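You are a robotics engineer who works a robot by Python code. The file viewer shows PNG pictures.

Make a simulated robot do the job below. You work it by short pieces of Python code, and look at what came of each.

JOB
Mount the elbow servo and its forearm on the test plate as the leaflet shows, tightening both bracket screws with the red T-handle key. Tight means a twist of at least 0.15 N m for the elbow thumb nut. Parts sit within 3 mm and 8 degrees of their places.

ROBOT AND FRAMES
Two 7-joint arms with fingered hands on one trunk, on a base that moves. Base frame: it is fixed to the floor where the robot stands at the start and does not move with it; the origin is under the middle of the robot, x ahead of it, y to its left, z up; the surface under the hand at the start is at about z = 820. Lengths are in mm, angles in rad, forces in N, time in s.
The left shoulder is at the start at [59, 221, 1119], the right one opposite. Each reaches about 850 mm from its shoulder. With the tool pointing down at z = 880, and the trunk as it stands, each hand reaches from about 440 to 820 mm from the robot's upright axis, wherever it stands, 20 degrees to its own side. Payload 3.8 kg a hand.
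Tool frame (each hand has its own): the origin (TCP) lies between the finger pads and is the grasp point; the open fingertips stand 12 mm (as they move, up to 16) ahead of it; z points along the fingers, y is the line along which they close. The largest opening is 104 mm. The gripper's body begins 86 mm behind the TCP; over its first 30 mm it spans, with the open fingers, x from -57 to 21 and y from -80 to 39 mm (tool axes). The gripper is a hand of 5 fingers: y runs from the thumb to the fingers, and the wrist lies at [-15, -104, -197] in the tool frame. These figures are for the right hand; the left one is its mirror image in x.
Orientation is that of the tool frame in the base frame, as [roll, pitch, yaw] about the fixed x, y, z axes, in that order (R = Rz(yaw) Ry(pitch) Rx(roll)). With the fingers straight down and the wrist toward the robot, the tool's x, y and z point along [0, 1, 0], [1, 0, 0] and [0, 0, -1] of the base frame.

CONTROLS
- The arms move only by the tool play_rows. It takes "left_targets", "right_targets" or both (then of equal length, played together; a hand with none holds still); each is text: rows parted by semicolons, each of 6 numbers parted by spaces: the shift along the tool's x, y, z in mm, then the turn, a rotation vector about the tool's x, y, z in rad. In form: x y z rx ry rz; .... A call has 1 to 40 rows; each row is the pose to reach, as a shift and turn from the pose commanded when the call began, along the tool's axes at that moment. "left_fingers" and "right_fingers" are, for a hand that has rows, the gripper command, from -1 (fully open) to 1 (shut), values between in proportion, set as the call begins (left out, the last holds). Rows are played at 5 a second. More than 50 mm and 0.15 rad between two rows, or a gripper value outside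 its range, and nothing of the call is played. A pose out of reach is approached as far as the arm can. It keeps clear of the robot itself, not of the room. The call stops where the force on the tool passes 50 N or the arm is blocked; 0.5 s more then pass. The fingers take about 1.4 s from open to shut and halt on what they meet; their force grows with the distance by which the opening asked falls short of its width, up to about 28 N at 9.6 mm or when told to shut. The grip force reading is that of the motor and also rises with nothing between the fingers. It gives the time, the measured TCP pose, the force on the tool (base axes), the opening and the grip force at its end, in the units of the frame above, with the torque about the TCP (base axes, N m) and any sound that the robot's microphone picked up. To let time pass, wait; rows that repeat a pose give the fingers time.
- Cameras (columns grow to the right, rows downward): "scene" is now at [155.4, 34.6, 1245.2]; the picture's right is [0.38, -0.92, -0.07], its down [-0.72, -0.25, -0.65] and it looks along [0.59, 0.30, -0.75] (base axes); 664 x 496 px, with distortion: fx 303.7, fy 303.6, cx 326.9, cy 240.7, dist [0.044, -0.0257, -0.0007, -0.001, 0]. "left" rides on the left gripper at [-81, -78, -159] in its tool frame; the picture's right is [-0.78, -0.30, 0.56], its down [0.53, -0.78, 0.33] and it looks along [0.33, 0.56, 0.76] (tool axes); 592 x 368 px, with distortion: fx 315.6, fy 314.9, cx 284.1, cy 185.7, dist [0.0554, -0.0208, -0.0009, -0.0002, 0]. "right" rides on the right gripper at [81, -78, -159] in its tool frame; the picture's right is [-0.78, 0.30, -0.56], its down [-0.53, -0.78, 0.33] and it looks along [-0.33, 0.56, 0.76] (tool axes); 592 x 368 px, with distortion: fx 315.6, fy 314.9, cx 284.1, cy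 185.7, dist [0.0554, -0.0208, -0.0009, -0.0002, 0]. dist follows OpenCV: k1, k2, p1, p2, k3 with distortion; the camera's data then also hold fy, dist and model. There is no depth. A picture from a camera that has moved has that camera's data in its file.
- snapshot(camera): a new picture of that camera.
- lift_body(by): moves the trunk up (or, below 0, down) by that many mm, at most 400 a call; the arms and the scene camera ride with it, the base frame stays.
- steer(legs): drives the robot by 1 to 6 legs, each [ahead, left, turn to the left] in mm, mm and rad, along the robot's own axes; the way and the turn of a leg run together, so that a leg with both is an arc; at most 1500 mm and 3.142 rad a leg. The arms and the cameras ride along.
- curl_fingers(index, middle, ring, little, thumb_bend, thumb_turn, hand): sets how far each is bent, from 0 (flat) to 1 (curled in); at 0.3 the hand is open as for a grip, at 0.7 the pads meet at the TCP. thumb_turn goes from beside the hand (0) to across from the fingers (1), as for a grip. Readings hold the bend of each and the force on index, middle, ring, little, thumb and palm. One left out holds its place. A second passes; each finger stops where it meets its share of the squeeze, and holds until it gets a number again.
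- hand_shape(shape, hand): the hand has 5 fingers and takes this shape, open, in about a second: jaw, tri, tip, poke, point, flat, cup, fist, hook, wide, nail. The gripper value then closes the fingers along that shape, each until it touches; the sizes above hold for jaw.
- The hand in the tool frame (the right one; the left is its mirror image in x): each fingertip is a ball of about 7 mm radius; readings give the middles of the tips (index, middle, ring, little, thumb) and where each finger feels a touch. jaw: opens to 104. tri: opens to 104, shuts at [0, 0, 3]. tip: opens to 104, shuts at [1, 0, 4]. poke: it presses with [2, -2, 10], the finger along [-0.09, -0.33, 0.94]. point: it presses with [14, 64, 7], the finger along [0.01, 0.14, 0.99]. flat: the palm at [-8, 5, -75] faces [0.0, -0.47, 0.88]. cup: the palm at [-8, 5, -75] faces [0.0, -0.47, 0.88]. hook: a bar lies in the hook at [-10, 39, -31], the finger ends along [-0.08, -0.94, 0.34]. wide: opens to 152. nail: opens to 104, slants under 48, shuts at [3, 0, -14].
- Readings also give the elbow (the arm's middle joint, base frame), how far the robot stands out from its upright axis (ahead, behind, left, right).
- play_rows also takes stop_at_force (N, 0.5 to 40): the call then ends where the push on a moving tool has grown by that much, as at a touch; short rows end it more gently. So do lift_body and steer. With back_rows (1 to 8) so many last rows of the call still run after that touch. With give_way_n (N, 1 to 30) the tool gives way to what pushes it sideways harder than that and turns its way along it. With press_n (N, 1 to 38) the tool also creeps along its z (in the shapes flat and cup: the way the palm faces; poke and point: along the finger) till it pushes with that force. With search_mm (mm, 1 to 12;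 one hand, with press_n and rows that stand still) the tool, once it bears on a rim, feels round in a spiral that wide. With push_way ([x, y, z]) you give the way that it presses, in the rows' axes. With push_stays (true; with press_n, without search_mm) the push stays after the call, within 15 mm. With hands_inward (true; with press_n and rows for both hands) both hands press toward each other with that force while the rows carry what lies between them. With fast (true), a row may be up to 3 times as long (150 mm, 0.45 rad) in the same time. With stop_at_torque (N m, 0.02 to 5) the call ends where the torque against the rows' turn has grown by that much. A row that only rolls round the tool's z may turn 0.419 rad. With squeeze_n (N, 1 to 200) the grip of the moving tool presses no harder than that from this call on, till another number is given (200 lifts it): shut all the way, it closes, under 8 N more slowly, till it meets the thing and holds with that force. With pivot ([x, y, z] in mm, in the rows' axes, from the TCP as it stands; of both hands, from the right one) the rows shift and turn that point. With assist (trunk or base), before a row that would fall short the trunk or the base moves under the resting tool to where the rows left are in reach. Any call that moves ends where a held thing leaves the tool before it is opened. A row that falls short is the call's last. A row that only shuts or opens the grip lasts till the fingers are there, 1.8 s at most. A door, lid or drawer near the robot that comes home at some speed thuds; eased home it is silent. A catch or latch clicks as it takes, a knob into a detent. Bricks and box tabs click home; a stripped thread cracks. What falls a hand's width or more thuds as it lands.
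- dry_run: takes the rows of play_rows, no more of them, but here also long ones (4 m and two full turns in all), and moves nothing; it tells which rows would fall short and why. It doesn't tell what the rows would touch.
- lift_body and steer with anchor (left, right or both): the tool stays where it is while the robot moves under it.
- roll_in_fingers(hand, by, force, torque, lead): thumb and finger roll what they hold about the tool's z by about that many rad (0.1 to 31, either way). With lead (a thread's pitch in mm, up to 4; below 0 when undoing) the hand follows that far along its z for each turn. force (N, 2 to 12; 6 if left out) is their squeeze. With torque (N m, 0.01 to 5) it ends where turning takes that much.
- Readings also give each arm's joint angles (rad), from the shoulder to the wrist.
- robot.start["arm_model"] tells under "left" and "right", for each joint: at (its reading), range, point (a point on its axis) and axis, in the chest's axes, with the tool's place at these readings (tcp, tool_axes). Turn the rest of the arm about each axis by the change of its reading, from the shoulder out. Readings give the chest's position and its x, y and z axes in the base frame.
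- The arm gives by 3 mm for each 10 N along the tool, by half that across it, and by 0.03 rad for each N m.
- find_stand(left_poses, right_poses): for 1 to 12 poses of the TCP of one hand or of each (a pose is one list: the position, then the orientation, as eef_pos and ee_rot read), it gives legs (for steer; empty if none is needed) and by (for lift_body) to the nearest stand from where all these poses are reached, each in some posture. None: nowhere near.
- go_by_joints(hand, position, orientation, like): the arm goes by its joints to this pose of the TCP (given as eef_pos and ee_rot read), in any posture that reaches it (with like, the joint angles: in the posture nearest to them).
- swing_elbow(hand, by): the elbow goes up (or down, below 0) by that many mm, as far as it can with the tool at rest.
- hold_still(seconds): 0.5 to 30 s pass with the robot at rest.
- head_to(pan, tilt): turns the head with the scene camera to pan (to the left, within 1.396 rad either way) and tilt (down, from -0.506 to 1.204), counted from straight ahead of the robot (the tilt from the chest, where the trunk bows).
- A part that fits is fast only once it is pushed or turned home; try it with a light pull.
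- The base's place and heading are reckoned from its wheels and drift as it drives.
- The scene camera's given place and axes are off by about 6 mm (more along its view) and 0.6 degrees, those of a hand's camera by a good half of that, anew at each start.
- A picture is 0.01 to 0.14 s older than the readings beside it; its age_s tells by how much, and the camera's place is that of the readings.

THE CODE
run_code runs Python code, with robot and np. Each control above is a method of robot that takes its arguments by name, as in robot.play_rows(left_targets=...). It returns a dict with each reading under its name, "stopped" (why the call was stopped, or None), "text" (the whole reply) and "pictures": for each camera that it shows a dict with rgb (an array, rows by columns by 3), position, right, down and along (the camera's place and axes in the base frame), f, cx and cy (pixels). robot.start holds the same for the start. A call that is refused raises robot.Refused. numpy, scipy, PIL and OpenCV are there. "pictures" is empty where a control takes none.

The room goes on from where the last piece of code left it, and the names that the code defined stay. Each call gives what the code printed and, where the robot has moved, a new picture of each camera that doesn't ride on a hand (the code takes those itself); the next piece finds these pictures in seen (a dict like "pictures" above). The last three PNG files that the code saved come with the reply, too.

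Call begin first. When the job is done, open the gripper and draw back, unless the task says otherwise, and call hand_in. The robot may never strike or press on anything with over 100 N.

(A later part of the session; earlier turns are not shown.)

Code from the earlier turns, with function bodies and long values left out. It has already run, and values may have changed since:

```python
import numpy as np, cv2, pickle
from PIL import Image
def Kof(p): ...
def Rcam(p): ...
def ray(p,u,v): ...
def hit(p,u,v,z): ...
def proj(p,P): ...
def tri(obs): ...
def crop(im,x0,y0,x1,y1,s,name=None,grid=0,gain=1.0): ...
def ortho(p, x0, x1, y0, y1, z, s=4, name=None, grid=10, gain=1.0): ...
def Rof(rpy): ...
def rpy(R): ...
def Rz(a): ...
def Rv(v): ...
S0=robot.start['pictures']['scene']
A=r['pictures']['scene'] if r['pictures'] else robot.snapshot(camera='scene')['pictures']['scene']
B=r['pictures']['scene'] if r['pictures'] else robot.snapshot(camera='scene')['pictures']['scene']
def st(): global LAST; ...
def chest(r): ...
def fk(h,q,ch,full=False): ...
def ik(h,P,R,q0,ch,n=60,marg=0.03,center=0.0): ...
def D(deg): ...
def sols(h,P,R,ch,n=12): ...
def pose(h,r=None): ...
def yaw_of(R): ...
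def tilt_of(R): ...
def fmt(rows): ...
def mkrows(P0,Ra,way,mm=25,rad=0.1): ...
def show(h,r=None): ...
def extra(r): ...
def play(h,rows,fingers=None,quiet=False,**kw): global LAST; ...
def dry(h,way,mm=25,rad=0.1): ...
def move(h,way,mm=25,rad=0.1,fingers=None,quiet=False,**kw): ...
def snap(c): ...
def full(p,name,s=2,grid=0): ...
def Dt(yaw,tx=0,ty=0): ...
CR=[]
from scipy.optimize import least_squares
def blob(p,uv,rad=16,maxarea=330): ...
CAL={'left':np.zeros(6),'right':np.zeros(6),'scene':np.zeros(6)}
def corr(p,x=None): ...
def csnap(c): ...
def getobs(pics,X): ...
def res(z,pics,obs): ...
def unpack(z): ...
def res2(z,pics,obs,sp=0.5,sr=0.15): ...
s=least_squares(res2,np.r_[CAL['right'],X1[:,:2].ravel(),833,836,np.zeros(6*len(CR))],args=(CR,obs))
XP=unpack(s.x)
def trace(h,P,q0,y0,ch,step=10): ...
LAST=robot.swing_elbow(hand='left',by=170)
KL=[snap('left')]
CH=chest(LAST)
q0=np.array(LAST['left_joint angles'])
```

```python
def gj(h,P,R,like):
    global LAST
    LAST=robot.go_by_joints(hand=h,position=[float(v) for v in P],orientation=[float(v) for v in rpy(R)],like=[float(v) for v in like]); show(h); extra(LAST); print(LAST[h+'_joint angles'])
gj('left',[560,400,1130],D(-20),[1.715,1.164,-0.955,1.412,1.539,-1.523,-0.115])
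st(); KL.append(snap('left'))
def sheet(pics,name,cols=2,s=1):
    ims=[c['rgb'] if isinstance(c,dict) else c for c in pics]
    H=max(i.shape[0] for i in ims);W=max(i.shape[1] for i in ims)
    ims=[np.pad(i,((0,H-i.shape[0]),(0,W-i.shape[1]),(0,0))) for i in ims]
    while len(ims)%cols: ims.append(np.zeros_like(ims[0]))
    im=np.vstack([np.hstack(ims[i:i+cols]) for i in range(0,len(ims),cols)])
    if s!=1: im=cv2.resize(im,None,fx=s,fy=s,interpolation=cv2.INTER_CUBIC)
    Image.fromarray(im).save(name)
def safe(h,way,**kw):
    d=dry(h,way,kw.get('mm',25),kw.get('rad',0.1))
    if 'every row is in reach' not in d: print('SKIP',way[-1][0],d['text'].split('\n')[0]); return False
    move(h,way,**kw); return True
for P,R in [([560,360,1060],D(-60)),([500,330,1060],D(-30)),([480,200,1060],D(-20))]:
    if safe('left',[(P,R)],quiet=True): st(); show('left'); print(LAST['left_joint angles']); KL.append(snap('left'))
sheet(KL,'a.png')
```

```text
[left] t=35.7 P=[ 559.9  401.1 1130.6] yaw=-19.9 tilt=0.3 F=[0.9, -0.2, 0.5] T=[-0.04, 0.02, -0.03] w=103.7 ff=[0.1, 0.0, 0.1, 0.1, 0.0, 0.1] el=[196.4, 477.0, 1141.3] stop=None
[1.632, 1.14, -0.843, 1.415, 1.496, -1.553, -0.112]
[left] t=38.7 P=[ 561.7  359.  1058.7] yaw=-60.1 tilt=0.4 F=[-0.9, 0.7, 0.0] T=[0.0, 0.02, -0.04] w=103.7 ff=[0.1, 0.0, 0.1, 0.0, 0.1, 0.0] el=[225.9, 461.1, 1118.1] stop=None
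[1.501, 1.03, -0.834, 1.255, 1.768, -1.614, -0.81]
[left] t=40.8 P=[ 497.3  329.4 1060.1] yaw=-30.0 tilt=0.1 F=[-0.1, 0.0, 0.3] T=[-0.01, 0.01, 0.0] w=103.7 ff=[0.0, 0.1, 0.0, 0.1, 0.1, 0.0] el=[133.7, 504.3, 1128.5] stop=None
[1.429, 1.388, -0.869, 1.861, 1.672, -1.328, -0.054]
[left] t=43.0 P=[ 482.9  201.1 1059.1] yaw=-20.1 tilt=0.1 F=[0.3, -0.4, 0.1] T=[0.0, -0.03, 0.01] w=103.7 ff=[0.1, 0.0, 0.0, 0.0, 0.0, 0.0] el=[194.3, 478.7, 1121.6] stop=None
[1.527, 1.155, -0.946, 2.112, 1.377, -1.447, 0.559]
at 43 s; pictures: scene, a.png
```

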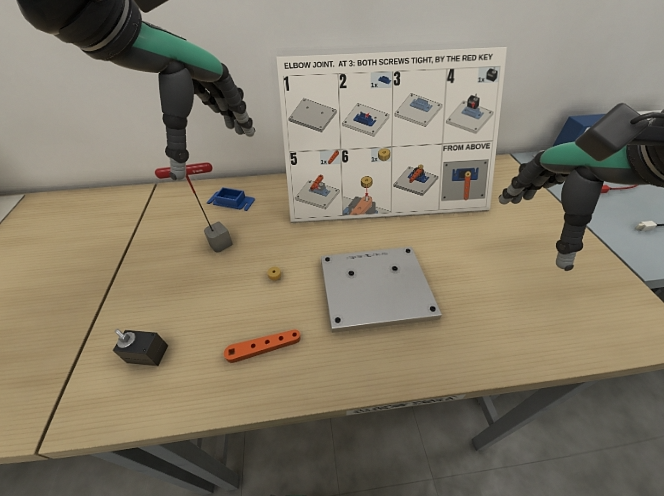

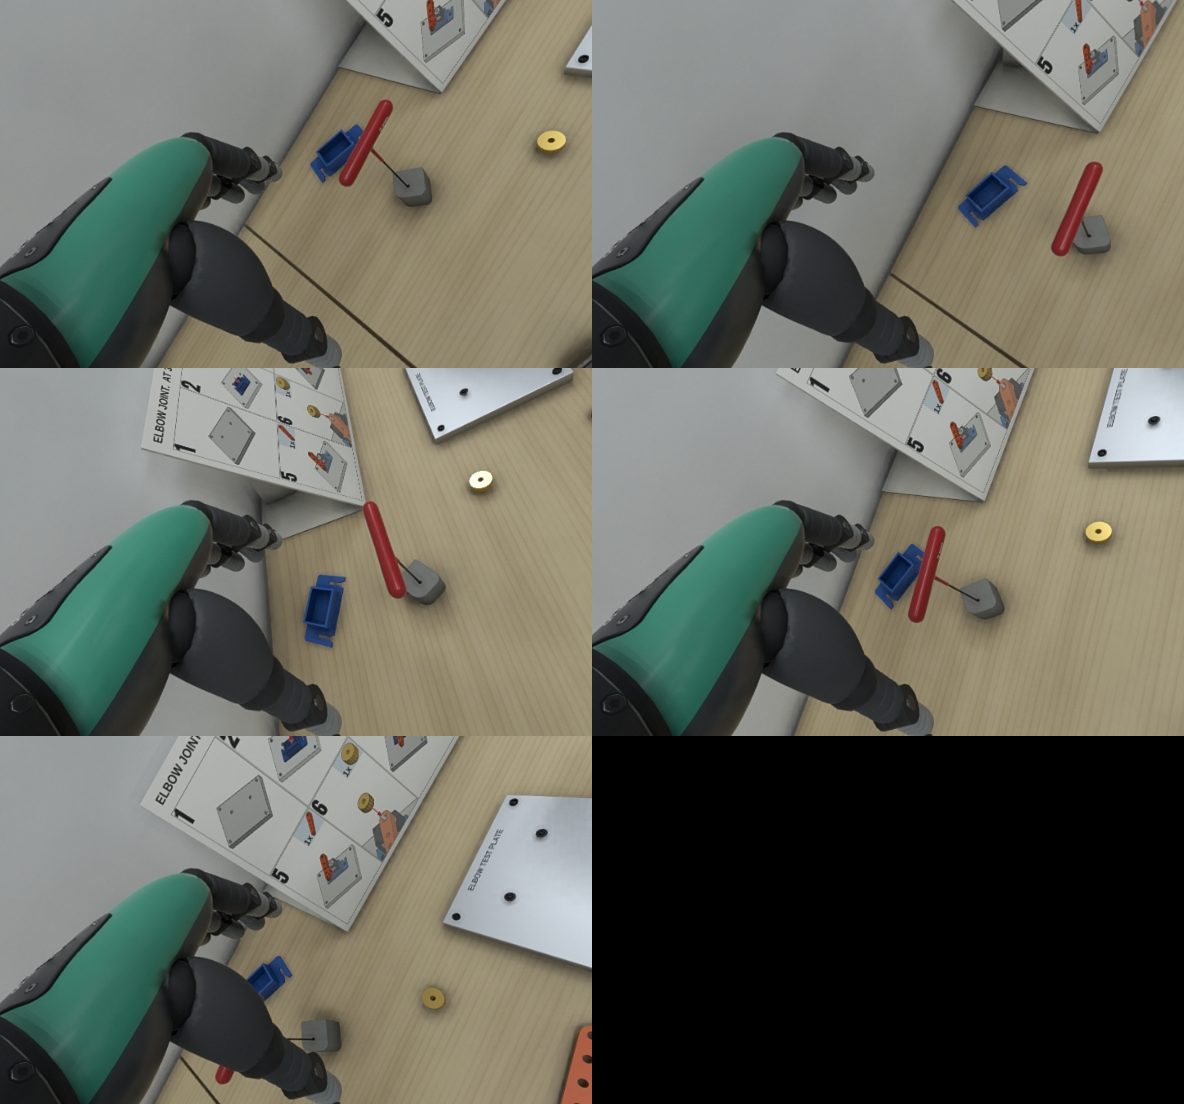

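```python
CL=[]
for P,R in [([480,80,1000],Dt(-20)),([480,50,930],Dt(-20)),([490,50,900],Dt(-60)),([510,40,910],Dt(-100)),([520,40,960],Dt(-120)),([490,60,940],Dt(-80,15,-15)),([480,40,920],Dt(-45,-12,10)),([480,50,900],Dt(5))]:
    if safe('left',[(P,R)],quiet=True): st(); show('left'); print(LAST['left_joint angles']); CL.append(snap('left'))
sheet(CL,'a.png')
```

```text
[left] t=45.2 P=[ 479.6   79.9 1001.1] yaw=-20.1 tilt=0.3 F=[-0.5, 0.1, 0.2] T=[0.02, 0.0, -0.03] w=103.7 ff=[0.1, 0.0, 0.1, 0.1, 0.0, 0.0] el=[267.8, 420.1, 1093.9] stop=None
[1.494, 0.834, -1.112, 2.145, 1.089, -1.478, 0.869]
[left] t=47.1 P=[480.1  49.5 930.4] yaw=-19.8 tilt=0.2 F=[-0.4, -0.9, 0.4] T=[-0.02, 0.01, -0.01] w=103.7 ff=[0.0, 0.0, 0.0, 0.0, 0.0, 0.0] el=[274.6, 401.5, 1062.9] stop=None
[1.381, 0.757, -1.222, 2.131, 0.883, -1.412, 0.949]
[left] t=49.5 P=[489.   49.7 899.9] yaw=-60.1 tilt=0.0 F=[0.2, 0.1, 0.1] T=[0.01, 0.03, 0.02] w=103.7 ff=[0.0, 0.1, 0.1, 0.0, 0.0, 0.1] el=[260.8, 416.2, 1057.8] stop=None
[1.333, 0.819, -1.213, 1.93, 1.342, -1.073, -0.005]
[left] t=51.9 P=[509.7  38.8 910.7] yaw=-99.8 tilt=0.3 F=[-0.6, 0.0, 1.2] T=[0.04, -0.02, 0.0] w=103.7 ff=[0.1, 0.1, 0.0, 0.0, 0.0, 0.0] el=[301.1, 359.9, 1055.5] stop=None
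[1.381, 0.586, -1.157, 1.501, 1.777, -1.354, -0.923]
[left] t=53.5 P=[519.7  41.6 959.1] yaw=-119.9 tilt=0.1 F=[-0.6, 0.9, -0.2] T=[0.02, 0.0, -0.02] w=103.7 ff=[0.1, 0.1, 0.0, 0.0, 0.1, 0.0] el=[328.7, 321.0, 1083.6] stop=None
[1.499, 0.428, -1.124, 1.251, 1.883, -1.649, -1.248]
[left] t=56.1 P=[491.5  60.6 940.2] yaw=-82.5 tilt=21.5 F=[0.7, 0.1, 0.7] T=[-0.04, 0.0, -0.02] w=103.7 ff=[0.0, 0.0, 0.0, 0.0, 0.1, 0.0] el=[317.8, 346.3, 1092.3] stop=None
[1.552, 0.545, -1.271, 1.442, 1.792, -1.534, -0.431]
[left] t=58.8 P=[480.3  38.2 919.8] yaw=-46.0 tilt=16.0 F=[-0.1, -1.0, -0.7] T=[-0.05, -0.03, 0.02] w=103.7 ff=[0.1, 0.0, 0.0, 0.1, 0.0, 0.0] el=[245.8, 432.3, 1061.4] stop=None
[1.332, 0.904, -1.299, 2.238, 0.752, -1.021, 0.583]
[left] t=61.7 P=[480.4  52.6 899.4] yaw=5.1 tilt=0.1 F=[-1.4, 0.6, 0.0] T=[-0.03, 0.01, 0.0] w=103.7 ff=[0.0, 0.1, 0.0, 0.1, 0.0, 0.1] el=[289.9, 367.4, 1035.9] stop=None
[1.307, 0.63, -1.26, 2.108, 0.653, -1.688, 1.372]
at 62 s; pictures: scene, a.png
```

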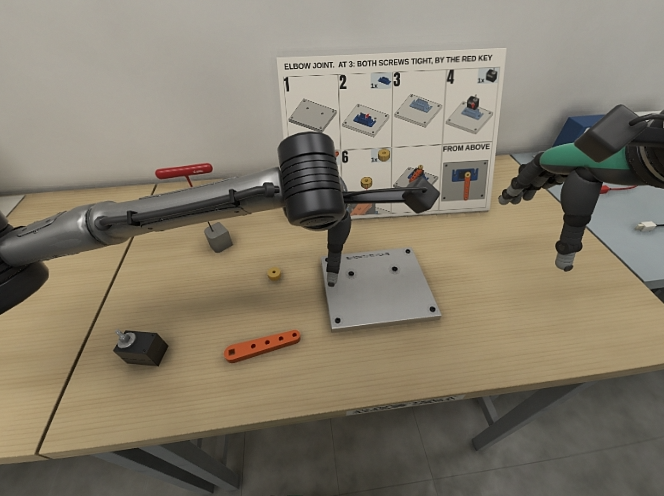

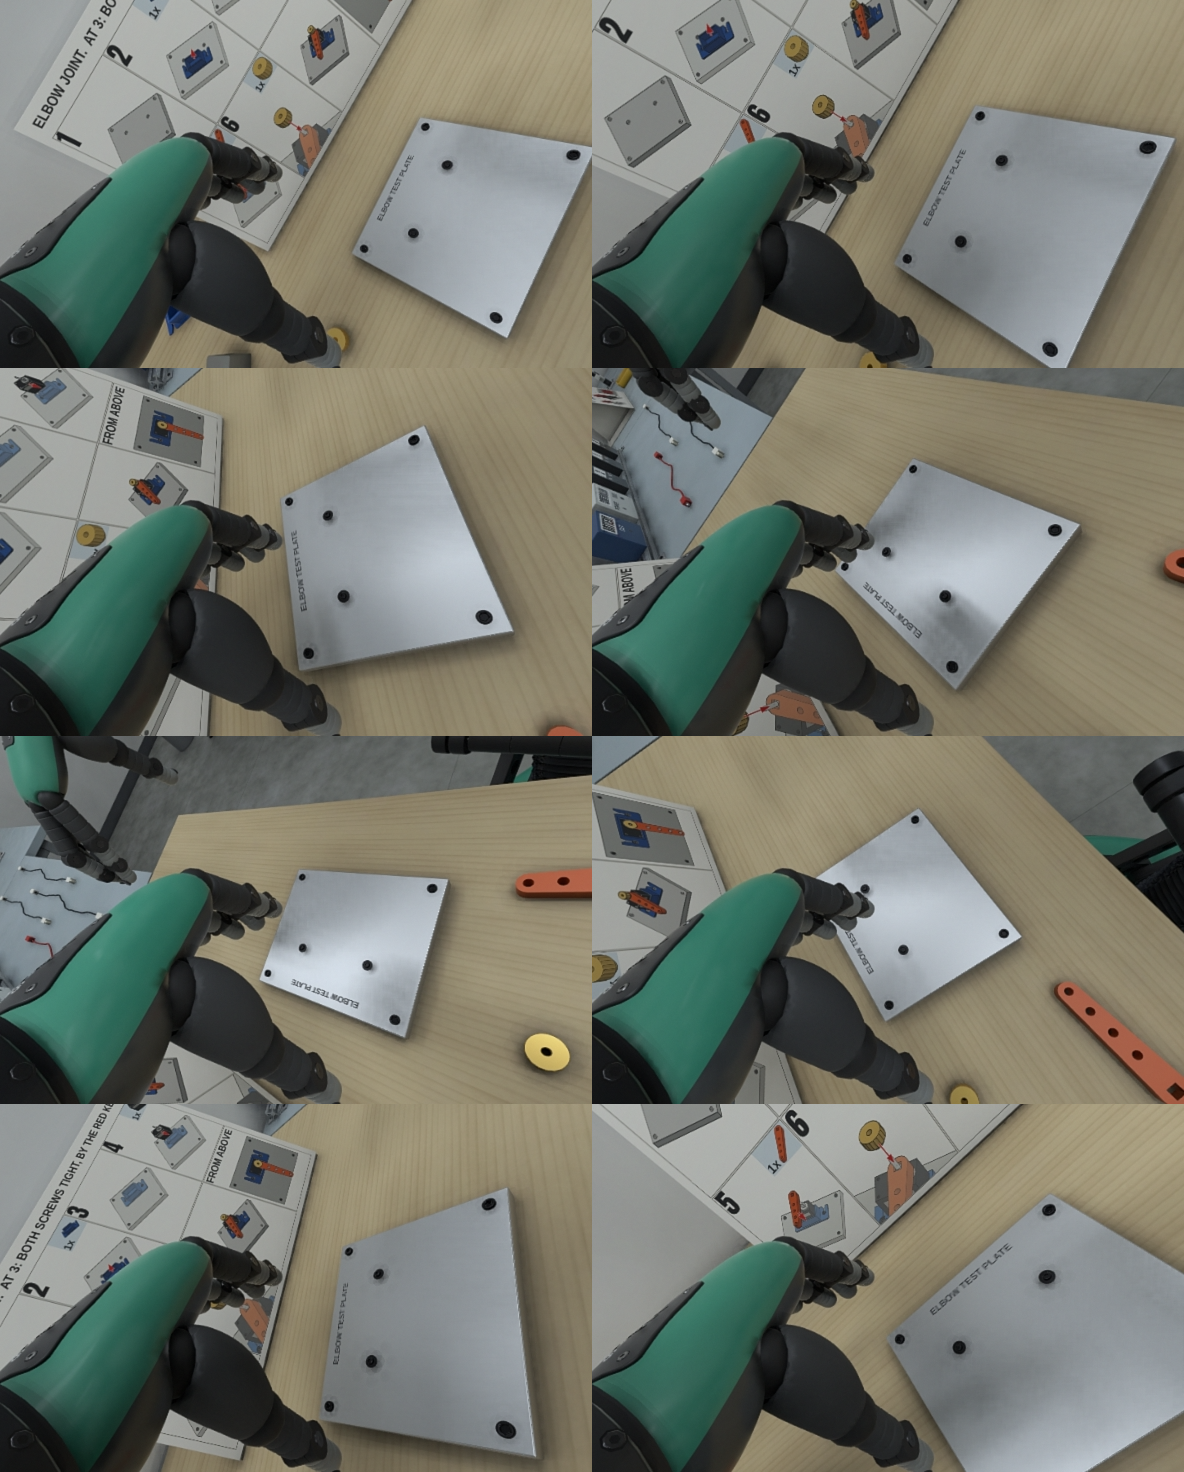

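```python
SC=[snap('scene')]
for p in (S0,A,B):
    q=dict(p);q['cam']='scene';SC.append(q)
allp=CR+CL+KL+SC
def unpack3(z): return np.c_[z[18:30].reshape(6,2),[z[30]]*4+[z[31]]*2]
ci={'right':0,'left':6,'scene':12}
def res3(z,pics,obs,sp,sr):
    X=unpack3(z);E=z[32:].reshape(-1,6)
    cp=[corr(p,z[ci[p['cam']]:ci[p['cam']]+6]+E[i]) for i,p in enumerate(pics)]
    pr=[proj(c,X) for c in cp]
    return np.r_[np.concatenate([(pr[i][j]-b)/0.15 for i,j,b in obs]),z[:18]/np.array([3,3,3,.6,.6,.6]*2+[6,6,6,1,1,1]),(E[:,:3]/sp).ravel(),(E[:,3:]/sr).ravel()]
z=np.r_[CAL['right'],np.zeros(12),XP[:,:2].ravel(),835,837,np.zeros(6*len(allp))]
for it in range(2):
    obs=getobs(allp,XP); obs=[o for o in obs if not (o[0]==1 and o[1]==1)]
    s=least_squares(res3,z,args=(allp,obs,0.4,0.1),loss='soft_l1',f_scale=2); z=s.x
    for k in ci: CAL[k]=z[ci[k]:ci[k]+6].copy()
    XP=unpack3(z)
print(len(obs),CAL);print(XP);print(z[32:].reshape(-1,6)); e=s.fun[:2*len(obs)].reshape(-1,2)*.15
print(np.abs(e).mean(),[(i,j,x) for (i,j,b),x in zip(obs,e) if np.abs(x).max()>0.4])
print(np.sqrt(np.diag(np.linalg.inv(s.jac.T@s.jac)))[:32])
print(np.linalg.norm(XP[0]-XP[1]),np.linalg.norm(XP[0]-XP[2]),np.linalg.norm(XP[4]-XP[5]),np.degrees(np.arctan2(*(XP[4]-XP[5])[1::-1])),np.degrees(np.arctan2(*(XP[0]-XP[1])[1::-1])))
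for h,L in(('right',CR),('left',CL+KL)):
    a=np.array([c['tR'].T@(c['position']-c['tP']) for c in L]);print(h,a.mean(0),a.std(0))
```

```text
103 {'left': array([-1.039, -1.676,  0.143,  0.101, -0.052, -0.078]), 'right': array([-6.769,  1.018, -1.515,  0.05 , -0.065,  0.363]), 'scene': array([ 4.254,  8.337, 11.111,  0.613,  0.655, -0.603])}
[[ 511.228   67.69   834.068]
 [ 551.247  -74.757  834.068]
 [ 393.778   34.758  834.068]
 [ 433.743 -107.674  834.068]
 [ 483.977   22.771  835.811]
 [ 504.467  -50.432  835.811]]
[[-0.081  0.118  0.184 -0.042  0.003  0.059]
 [-0.443 -0.139 -0.36   0.026 -0.06   0.029]
 [ 0.327 -0.52   0.471  0.054  0.075  0.072]
 [-0.498  0.372 -0.285 -0.025 -0.132 -0.124]
 [ 0.717  0.305 -0.015 -0.04   0.1   -0.039]
 [-0.026 -0.152  0.     0.03   0.002  0.   ]
 [ 0.032  0.041 -0.054 -0.001  0.002  0.027]
 [-0.403  0.125 -0.849 -0.025 -0.007 -0.01 ]
 [ 0.121  1.247  0.734 -0.066  0.043  0.072]
 [-0.188 -0.685  0.018  0.023 -0.055 -0.075]
 [-0.153  0.615  0.362 -0.057 -0.016  0.138]
 [ 0.153  0.63  -0.667 -0.05   0.029  0.011]
 [ 0.378 -0.717 -0.492  0.054  0.056 -0.002]
 [ 0.236 -0.621  1.055  0.052 -0.013 -0.024]
 [ 0.    -0.     0.    -0.     0.     0.   ]
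 [-0.    -0.     0.    -0.    -0.     0.   ]
 [ 0.052 -0.236 -0.123  0.074  0.029 -0.046]
 [ 0.043 -0.428 -0.2    0.1    0.05  -0.104]
 [-0.312  0.323  0.402 -0.099 -0.144  0.023]
 [ 0.012  0.015 -0.005 -0.004  0.    -0.023]
 [ 0.002  0.033  0.023 -0.004  0.002  0.015]
 [ 0.048 -0.081  0.049  0.029  0.01  -0.01 ]
 [-0.043  0.063 -0.03  -0.015 -0.006  0.012]]
0.04956077536428857 []
[0.691 0.558 0.733 0.144 0.155 0.119 0.597 0.499 0.686 0.11  0.092 0.1   0.691 1.083 0.782 0.176 0.133 0.114 0.289 0.283 0.361 0.321 0.268 0.252 0.313 0.318
 0.278 0.264 0.312 0.29  0.955 0.96 ]
147.96125255511936 121.97932580739557 76.01578505831063 105.637221774719 105.69222625499508
right [  80.172  -78.336 -158.605] [0.532 0.337 0.537]
left [ -82.368  -78.646 -158.628] [0.644 1.027 0.963]
at 62 s; pictures: none, as the robot has not moved
```

```python
def mark(p,pts,x0,y0,x1,y1,s,name=None,r=None,lines=(),gain=1.0,grid=0):
    x0=max(0,int(x0));y0=max(0,int(y0))
    c=crop(p,x0,y0,x1,y1,s,None,grid,gain)
    f=lambda uv:tuple(int(round(t*16)) for t in ((uv[0]-x0+.5)*s-.5,(uv[1]-y0+.5)*s-.5))
    for P in pts:
        uv=proj(p,P)[0]; cv2.circle(c,f(uv),2*16,(0,255,0),-1,cv2.LINE_AA,4)
        if r: cv2.circle(c,f(uv),int(16*s*r*p['f']/((np.array(P)-p['position'])@p['along'])),(0,255,255),1,cv2.LINE_AA,4)
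    for L in lines:
        uv=proj(p,L)
        for a,b in zip(uv[:-1],uv[1:]): cv2.line(c,f(a),f(b),(0,255,0),1,cv2.LINE_AA,4)
    if name: Image.fromarray(c).save(name)
    return c
out=[]
for p in (CR[3],CL[1]):
    c=corr(p); T=[c['tP']+c['tR']@t for t in c['tips']]
    out.append(mark(c,T,215,140,375,368,4,r=7,gain=1.5))
sheet(out,'a.png')
sheet([crop(KL[0],300,85,440,215,5,grid=20),crop(KL[1],400,140,540,270,5,grid=20),crop(KL[2],330,120,470,250,5,grid=20),crop(KL[3],290,140,430,270,5,grid=20)],'b.png')
```

```text
at 62 s; pictures: a.png, b.png
```

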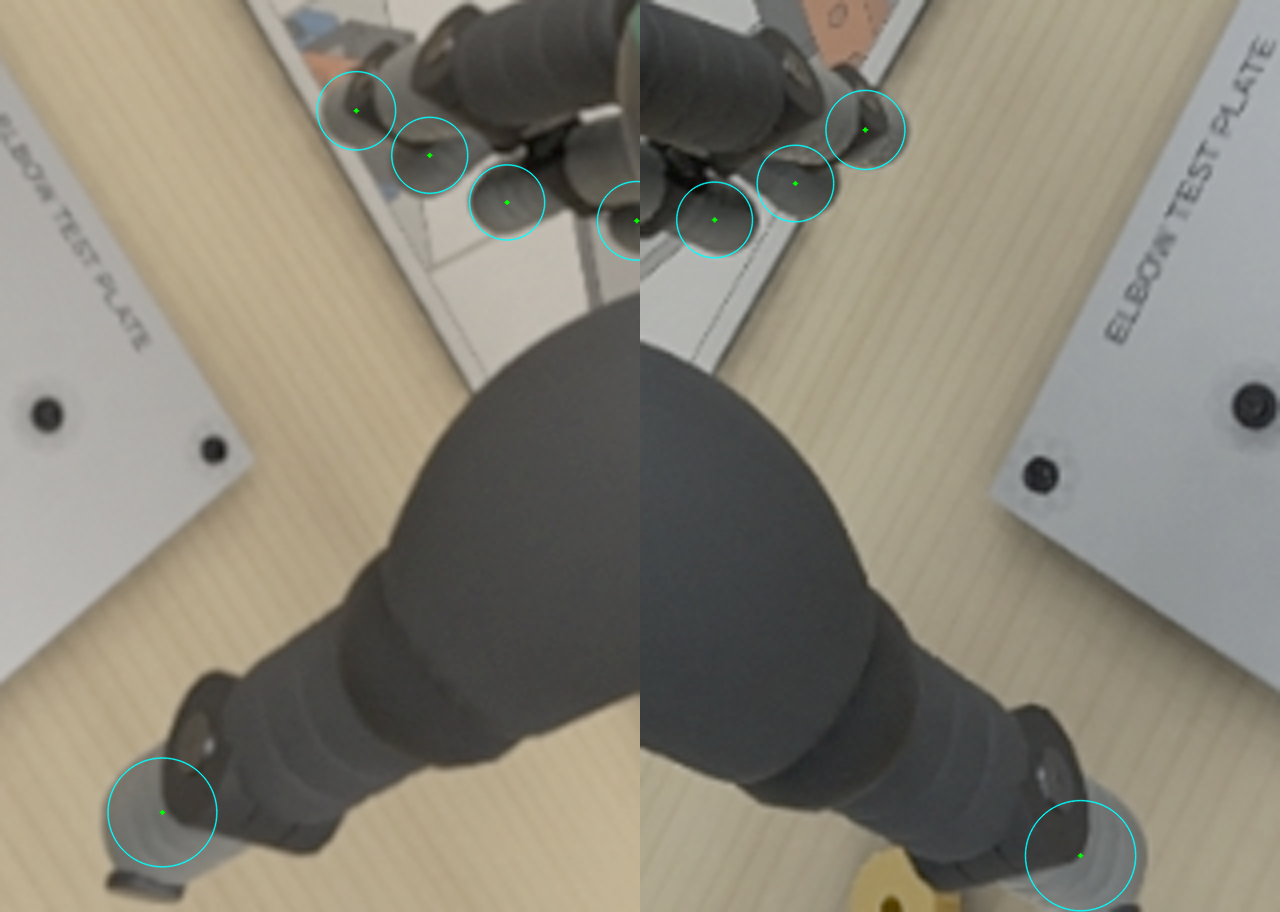

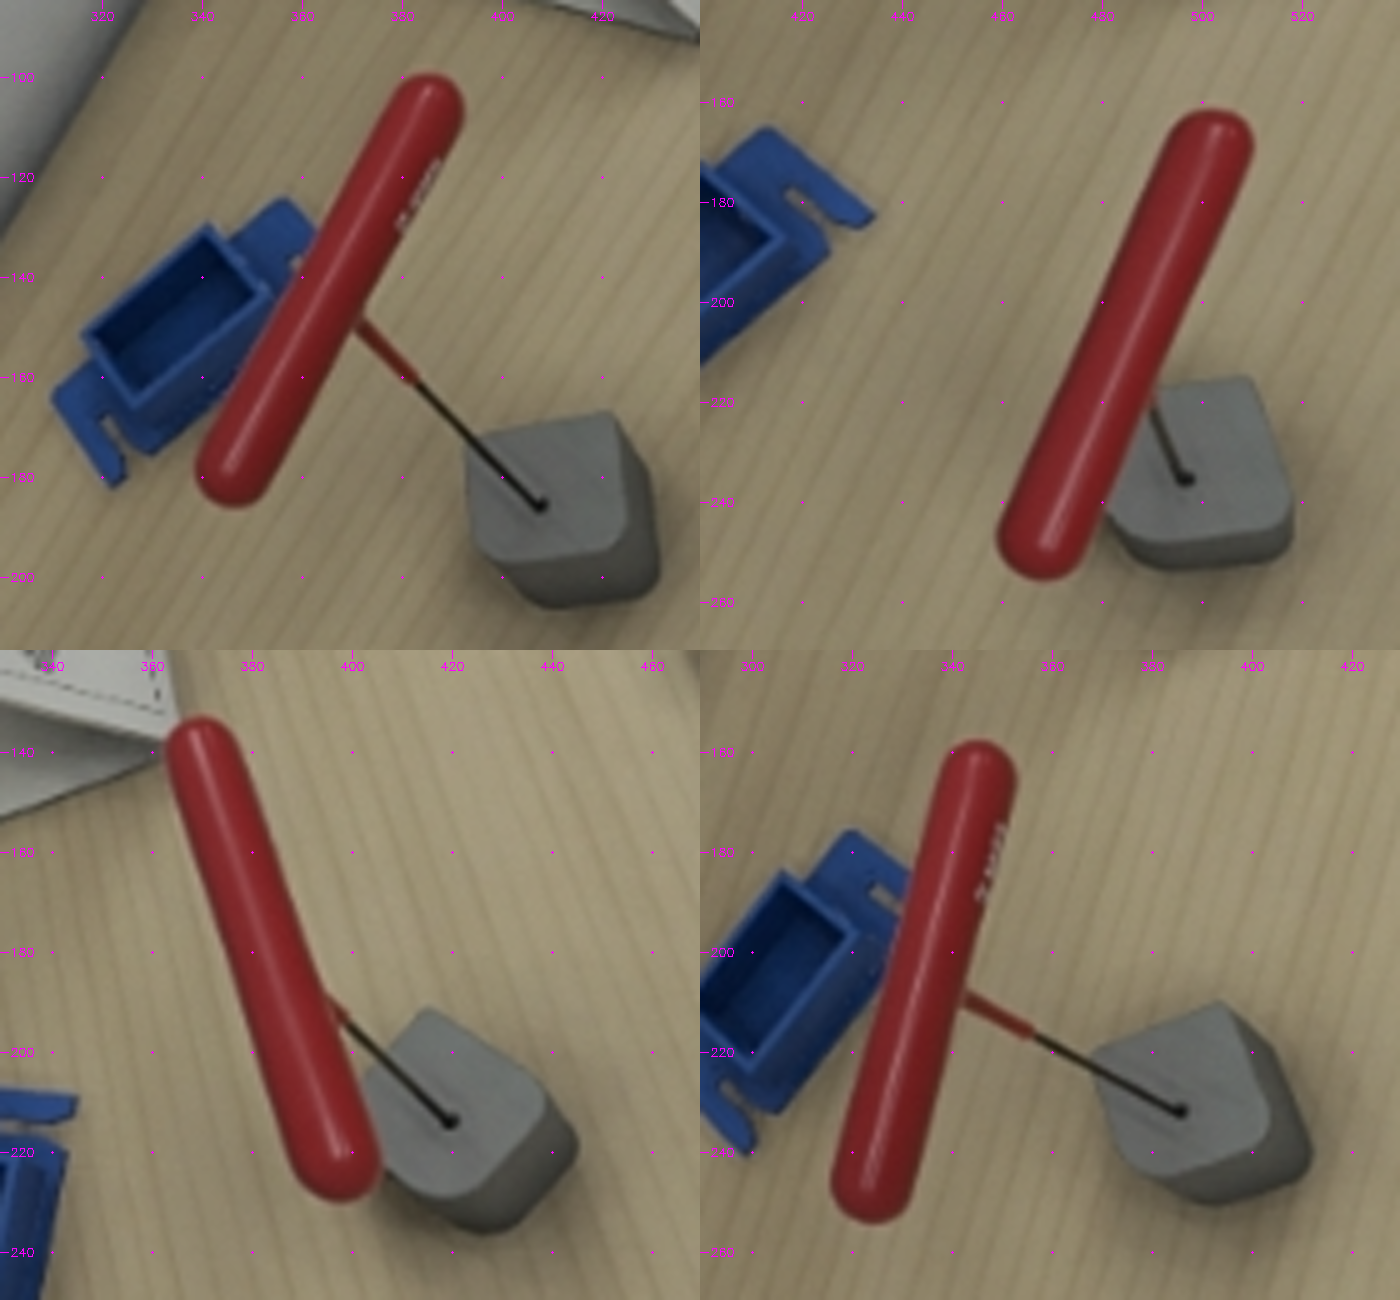

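```python
K=[corr(p) for p in KL]
def T(ids,uv,pics=None):
    pics=pics or K
    X,e=tri([(pics[i],u,v) for i,(u,v) in zip(ids,uv)]); print(X,e); return X
E1=T([0,1,2,3],[(385.3,106.3),(502,169),(370,139.8),(345.3,165.3)])
E2=T([0,1,2,3],[(346,178.5),(467.7,247),(397,221.3),(324,246)])
HOLE=T([0,1,2,3],[(407.6,185.7),(496.6,235.4),(419.6,213.7),(385.5,231.7)])
SL=T([0,2,3],[(382.5,160.7),(398.7,193.7),(355.8,216.3)])
HC=T([0,1,2,3],[(421.8,167),(509.6,214.7),(415.2,191),(393.6,209.8)])
print((E1+E2)/2,np.linalg.norm(E1-E2),np.degrees(np.arctan2(*(E2-E1)[1::-1])))
sheet([crop(KL[1],360,155,445,235,8,grid=10),crop(KL[2],285,200,370,285,8,grid=10),crop(KL[0],300,115,385,195,8,grid=10),crop(KL[3],275,170,360,250,8,grid=10)],'a.png')
```

```text
[539.08  257.863 991.548] [0.36, 0.42, 0.76, 0.26]
[518.169 325.454 986.932] [0.65, 0.59, 0.22, 0.26]
[530.25  285.613 861.075] [0.5, 0.52, 0.53, 0.15]
[529.39  289.989 944.655] [0.28, 0.1, 0.18]
[535.045 259.025 861.526] [0.64, 0.69, 0.23, 0.62]
[528.624 291.659 989.24 ] 70.90174805757354 107.19107757150299
at 62 s; pictures: a.png
```

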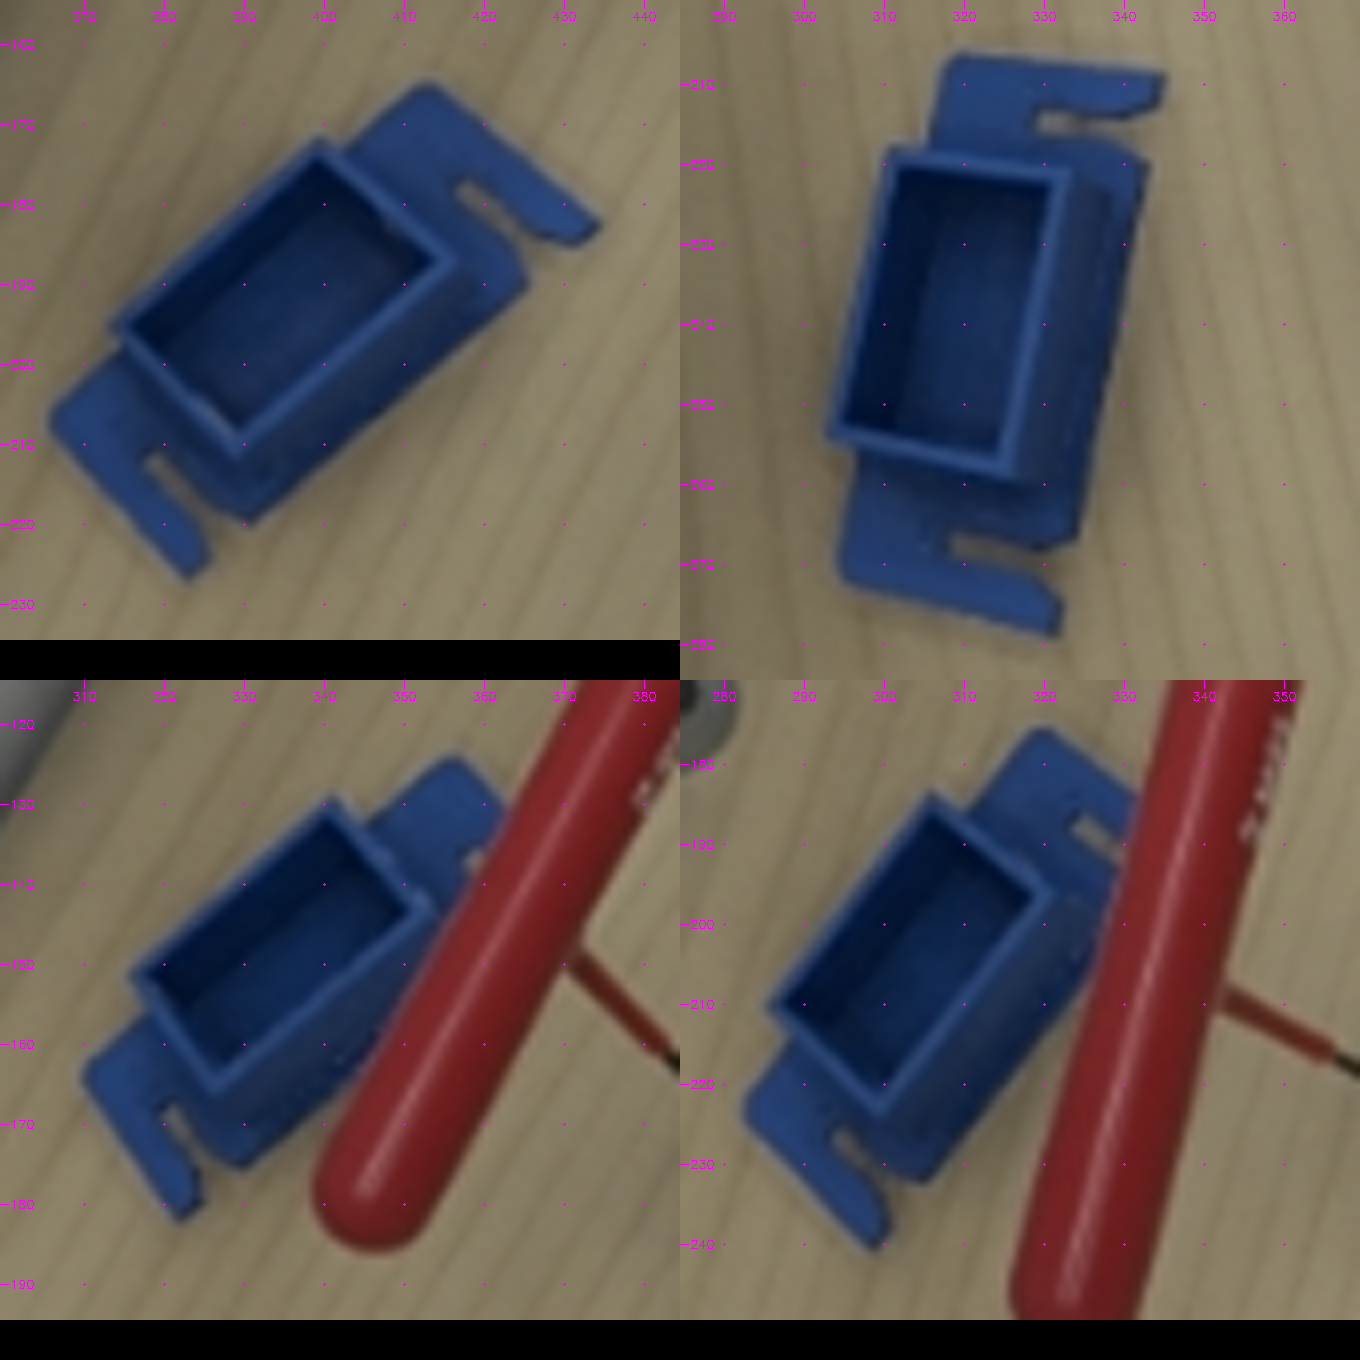

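```python
ids=[1,2,0,3]
b1=T(ids,[(399.3,171.3),(310.4,217.5),(341.2,128.7),(305.8,183)])
b2=T(ids,[(416.5,186.7),(333.6,220.5),(354.2,142),(321.3,195.5)])
b3=T(ids,[(389,211.8),(326,259.3),(326.2,166.4),(299.5,224)])
b4=T(ids,[(373,195),(302.5,254),(315.3,151),(285,210)])
f1=T([1,2],[(434.5,182.5),(345.2,208.5)])
f2=T(ids,[(383,226.5),(331.7,278.6),(322.3,181.6),(298.8,240.4)])
BC=(b1+b2+b3+b4)/4; print(BC,np.linalg.norm(b1-b4),np.linalg.norm(b2-b3),np.linalg.norm(b1-b2),np.linalg.norm(b3-b4),np.degrees(np.arctan2(*(b4+b3-b1-b2)[1::-1])))
st();CH=chest(LAST)
KC=(E1+E2)/2
for like in ([1.9,0.4,-1.15,1.5,-2.0,1.7,-2.2],[1.9,0.4,-1.15,1.5,1.1,-1.7,0.96]):
    print(ik('right',KC,D(17),like,CH)); print(ik('right',KC+[0,0,70],D(17),like,CH))
print(robot.find_stand(right_poses=[list(KC)+list(rpy(D(17))),list(KC+[0,0,70])+list(rpy(D(17)))])['text'])
```

```text
[679.255 282.151 841.592] [0.36, 0.06, 0.34, 0.2]
[644.194 286.178 840.702] [0.34, 1.0, 1.21, 0.53]
[649.226 338.36  842.258] [0.4, 0.57, 0.21, 0.5]
[685.4   333.523 842.382] [0.54, 0.3, 0.25, 0.21]
[637.32  264.4   820.098] [0.11, 0.11]
[649.246 360.636 821.785] [0.53, 0.45, 0.1, 0.32]
[664.519 310.053 841.733] 51.74380494988976 52.44708863914277 35.30222468928706 36.49681635622244 83.83980353406338
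(array([ 1.929, -0.371, -1.657,  0.874, -1.9  ,  1.215, -2.002]), np.float64(65.67536911307167), array([ 311.574,  -87.875, 1181.229]))
(array([ 1.965, -0.371, -1.442,  0.831, -1.981,  1.343, -2.094]), np.float64(72.29111523380922), array([ 308.223,  -87.994, 1196.511]))
(array([ 1.924, -0.371, -1.646,  0.875,  1.228, -1.219,  1.138]), np.float64(64.07794567244491), array([ 311.768,  -87.849, 1180.139]))
(array([ 1.94 , -0.371, -1.396,  0.853,  1.106, -1.358,  1.039]), np.float64(63.92260738695809), array([ 309.52 ,  -88.182, 1191.616]))
legs: [[0.0, 75.0, 0.0], [0.0, 0.0, 0.262]]
by: 0.0
at 62 s; pictures: scene
```

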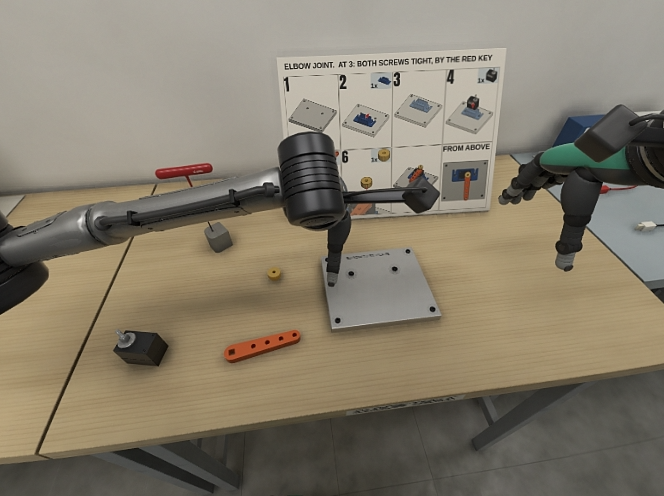

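```python
safe('left',[([470,60,1060],D(-20)),([450,330,1080],D(-30))],mm=30)
LAST=robot.head_to(pan=0.3,tilt=1.2); F=csnap('scene'); ortho(F,-100,700,-500,700,0,1,'a.png',100)
def chest_at(bx,by,th,ch=None):
    c,C=ch or CH; Rb=Rz(np.radians(th)); return (Rb@c+[bx,by,0],Rb@C)
qR1=[1.6,0.6,-1.15,1.9,-2.0,1.5,-2.2];qR2=[1.6,0.6,-1.15,1.9,1.1,-1.5,0.96];qL=[1.4,0.8,-1.15,1.9,1.2,-1.3,0.3]
for b in [(0,0,15.7),(-10,40,15.7),(-20,75,15.7),(-60,30,15.7),(-30,20,22)]:
    ch=chest_at(*b); print('base',b)
    for n,h,P,y,q in [('key','right',KC,17,qR2),('key+','right',KC+[0,0,70],17,qR2),('br','left',[664,310,835],-6,qL),('servo','left',[314,314,860],0,qL),('arm','left',[340,160,828],23,qL),('armfin','left',[465,-35,885],-75,qL),('brfin','left',[494,-14,850],15,qL)]:
        q,e,el=ik(h,np.array(P,float),D(y),q,ch); print('   ',n,q.round(2),round(e,1),el.round())
```

```text
[left] t=65.7 P=[ 447.6  328.8 1081.9] yaw=-30.2 tilt=0.2 F=[-0.5, 0.1, 0.4] T=[-0.03, 0.0, 0.03] w=103.7 ff=[0.1, 0.0, 0.1, 0.0, 0.1, 0.0] el=[88.9, 512.4, 1141.6] stop=None
   > left joints allow a turn about the tool's z of: [1.396, -1.222]
base (0, 0, 15.7)
    key [ 1.69 -0.07 -1.35  1.16  0.85 -1.5   1.16] 0.1 [ 378.  -73. 1128.]
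    key+ [ 1.82 -0.11 -1.29  1.08  0.93 -1.57  1.09] 0.1 [ 372.  -64. 1166.]
    br [ 1.39  0.34 -1.18  0.87  1.09 -0.92  0.11] 0.0 [ 235.  371. 1047.]
    servo [ 1.23  1.53 -1.37  2.48  0.84 -0.94  0.89] 9.6 [ -49.  518. 1118.]
    arm [ 1.09  0.72 -1.42  2.39  0.38 -1.78  1.61] 0.0 [134. 444. 993.]
    armfin [ 1.36  0.18 -1.29  1.53  1.4  -1.14 -0.35] 0.0 [ 252.  326. 1035.]
    brfin [ 1.31  0.01 -1.43  1.58  0.5  -1.64  1.44] 0.0 [ 259.  274. 1017.]
base (-10, 40, 15.7)
    key [ 1.67  0.08 -1.34  1.33  0.86 -1.53  1.16] 0.2 [ 383.  -73. 1122.]
    key+ [ 1.79  0.04 -1.27  1.25  0.94 -1.6   1.09] 0.0 [ 379.  -63. 1159.]
    br [ 1.4   0.26 -1.2   0.83  1.04 -0.92  0.17] 0.1 [ 237.  389. 1048.]
    servo [ 1.37  1.37 -1.5   2.48  0.77 -1.07  1.02] 14.6 [ -13.  560. 1103.]
    arm [ 1.11  0.55 -1.46  2.31  0.38 -1.85  1.65] 0.1 [158. 450. 982.]
    armfin [ 1.38  0.05 -1.31  1.41  1.38 -1.13 -0.34] 0.1 [ 254.  329. 1038.]
    brfin [ 1.33 -0.13 -1.44  1.42  0.5  -1.61  1.45] 0.0 [ 256.  273. 1023.]
base (-20, 75, 15.7)
    key [ 1.65  0.19 -1.32  1.44  0.87 -1.54  1.15] 0.0 [ 381.  -71. 1117.]
    key+ [ 1.77  0.16 -1.26  1.37  0.95 -1.61  1.08] 0.1 [ 379.  -61. 1154.]
    br [ 1.42  0.16 -1.21  0.76  1.01 -0.91  0.21] 0.2 [ 239.  398. 1052.]
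    servo [ 1.32  1.22 -1.46  2.48  0.71 -1.19  1.12] 10.9 [  17.  589. 1084.]
    arm [ 1.13  0.41 -1.48  2.21  0.38 -1.89  1.68] 0.2 [173. 452. 978.]
    armfin [ 1.39 -0.08 -1.31  1.27  1.37 -1.11 -0.35] 0.0 [ 252.  328. 1044.]
    brfin [ 1.34 -0.27 -1.45  1.25  0.5  -1.58  1.44] 0.1 [ 247.  270. 1032.]
base (-60, 30, 15.7)
    key [ 1.69 -0.01 -1.33  1.06  0.87 -1.42  1.01] 0.1 [ 325.  -59. 1128.]
    key+ [ 1.81 -0.05 -1.27  0.97  0.94 -1.49  0.94] 0.3 [ 319.  -49. 1165.]
    br [ 1.53 -0.1  -1.26  0.1   1.37 -0.79 -0.25] 28.5 [ 222.  278. 1085.]
    servo [ 1.11  1.25 -1.19  2.35  0.79 -1.12  0.92] 0.0 [ -40.  543. 1072.]
    arm [ 1.16  0.53 -1.41  2.16  0.43 -1.75  1.57] 0.0 [118. 438. 992.]
    armfin [ 1.41 -0.05 -1.27  1.14  1.46 -1.14 -0.53] 0.0 [ 212.  293. 1049.]
    brfin [ 1.36 -0.19 -1.42  1.21  0.53 -1.49  1.34] 0.0 [ 210.  250. 1036.]
base (-30, 20, 22)
    key [ 1.67  0.16 -1.32  1.3   0.85 -1.53  1.15] 0.1 [ 382.  -72. 1121.]
    key+ [ 1.79  0.12 -1.27  1.23  0.93 -1.6   1.09] 0.0 [ 378.  -63. 1158.]
    br [ 1.53 -0.19 -1.26  0.1   1.37 -0.79 -0.28] 23.8 [ 227.  272. 1086.]
    servo [ 1.12  1.19 -1.2   2.36  0.8  -1.12  0.85] 0.4 [ -51.  530. 1063.]
    arm [ 1.15  0.49 -1.45  2.19  0.41 -1.75  1.54] 0.0 [110. 434. 987.]
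    armfin [ 1.4  -0.1  -1.3   1.2   1.45 -1.14 -0.51] 0.0 [ 214.  295. 1046.]
    brfin [ 1.34 -0.24 -1.45  1.28  0.52 -1.51  1.34] 0.0 [ 214.  252. 1031.]
at 67 s; pictures: scene, a.png
```

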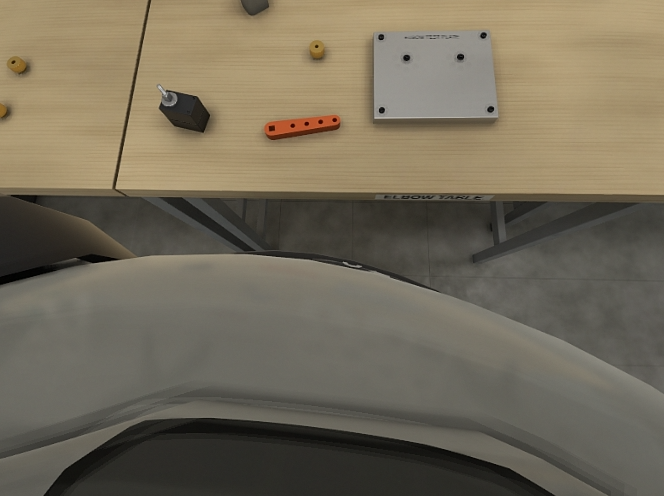

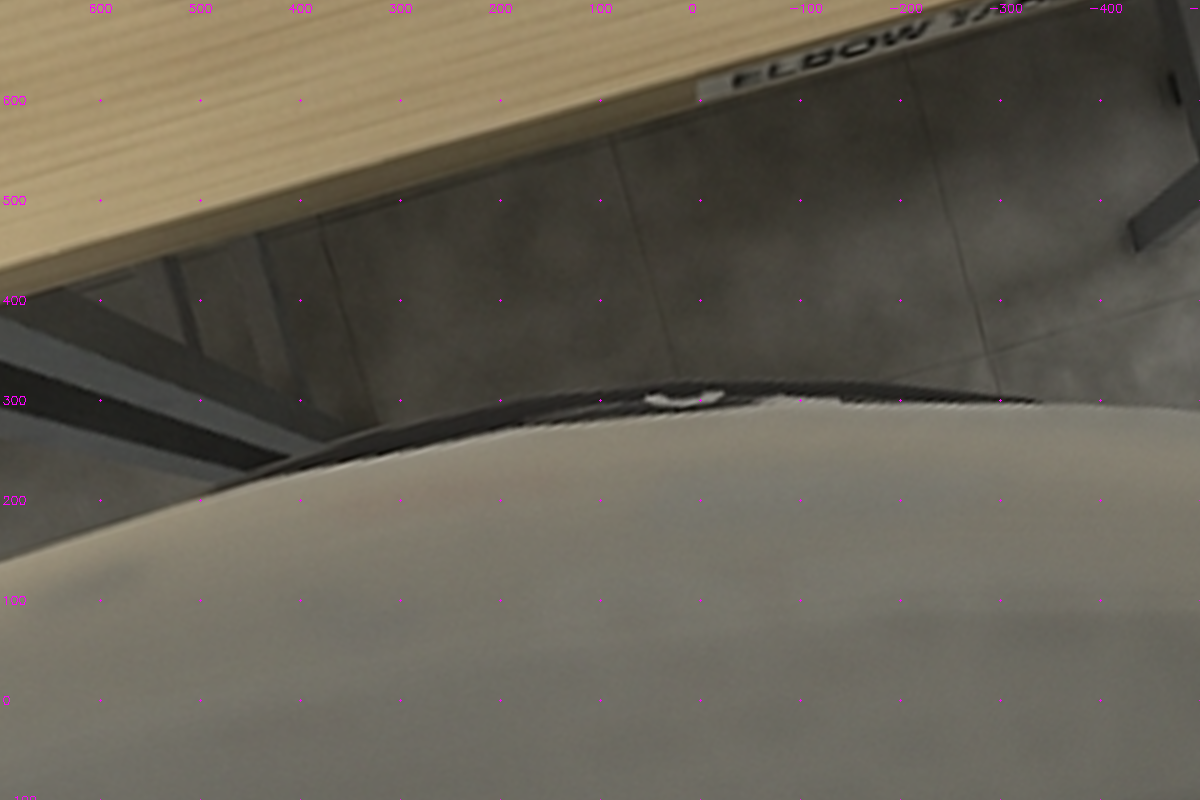

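```python
LAST=robot.head_to(pan=0.75,tilt=0.95); F2=csnap('scene'); full(F2,'a.png')
c0=corr(SC[1]); crop(c0,150,360,480,496,4,'b.png',20,1.6)
print(hit(c0,257,437,0),hit(c0,277,440,0))
for z in (0,200,300,400,500): print(z,hit(c0,270,465,z),hit(c0,320,460,z),hit(c0,400,490,z))
```

```text
[215.769 393.246   0.   ] [233.751 324.299   0.   ]
0 [164.803 312.501   0.   ] [238.025 165.485   0.   ] [262.034 -92.848   0.   ]
200 [163.627 266.914 200.   ] [224.953 143.782 200.   ] [245.062 -72.583 200.   ]
300 [163.039 244.121 300.   ] [218.418 132.93  300.   ] [236.577 -62.451 300.   ]
400 [162.451 221.328 400.   ] [211.882 122.079 400.   ] [228.091 -52.318 400.   ]
500 [161.863 198.534 500.   ] [205.346 111.227 500.   ] [219.605 -42.185 500.   ]
at 68 s; pictures: scene, a.png, b.png
```

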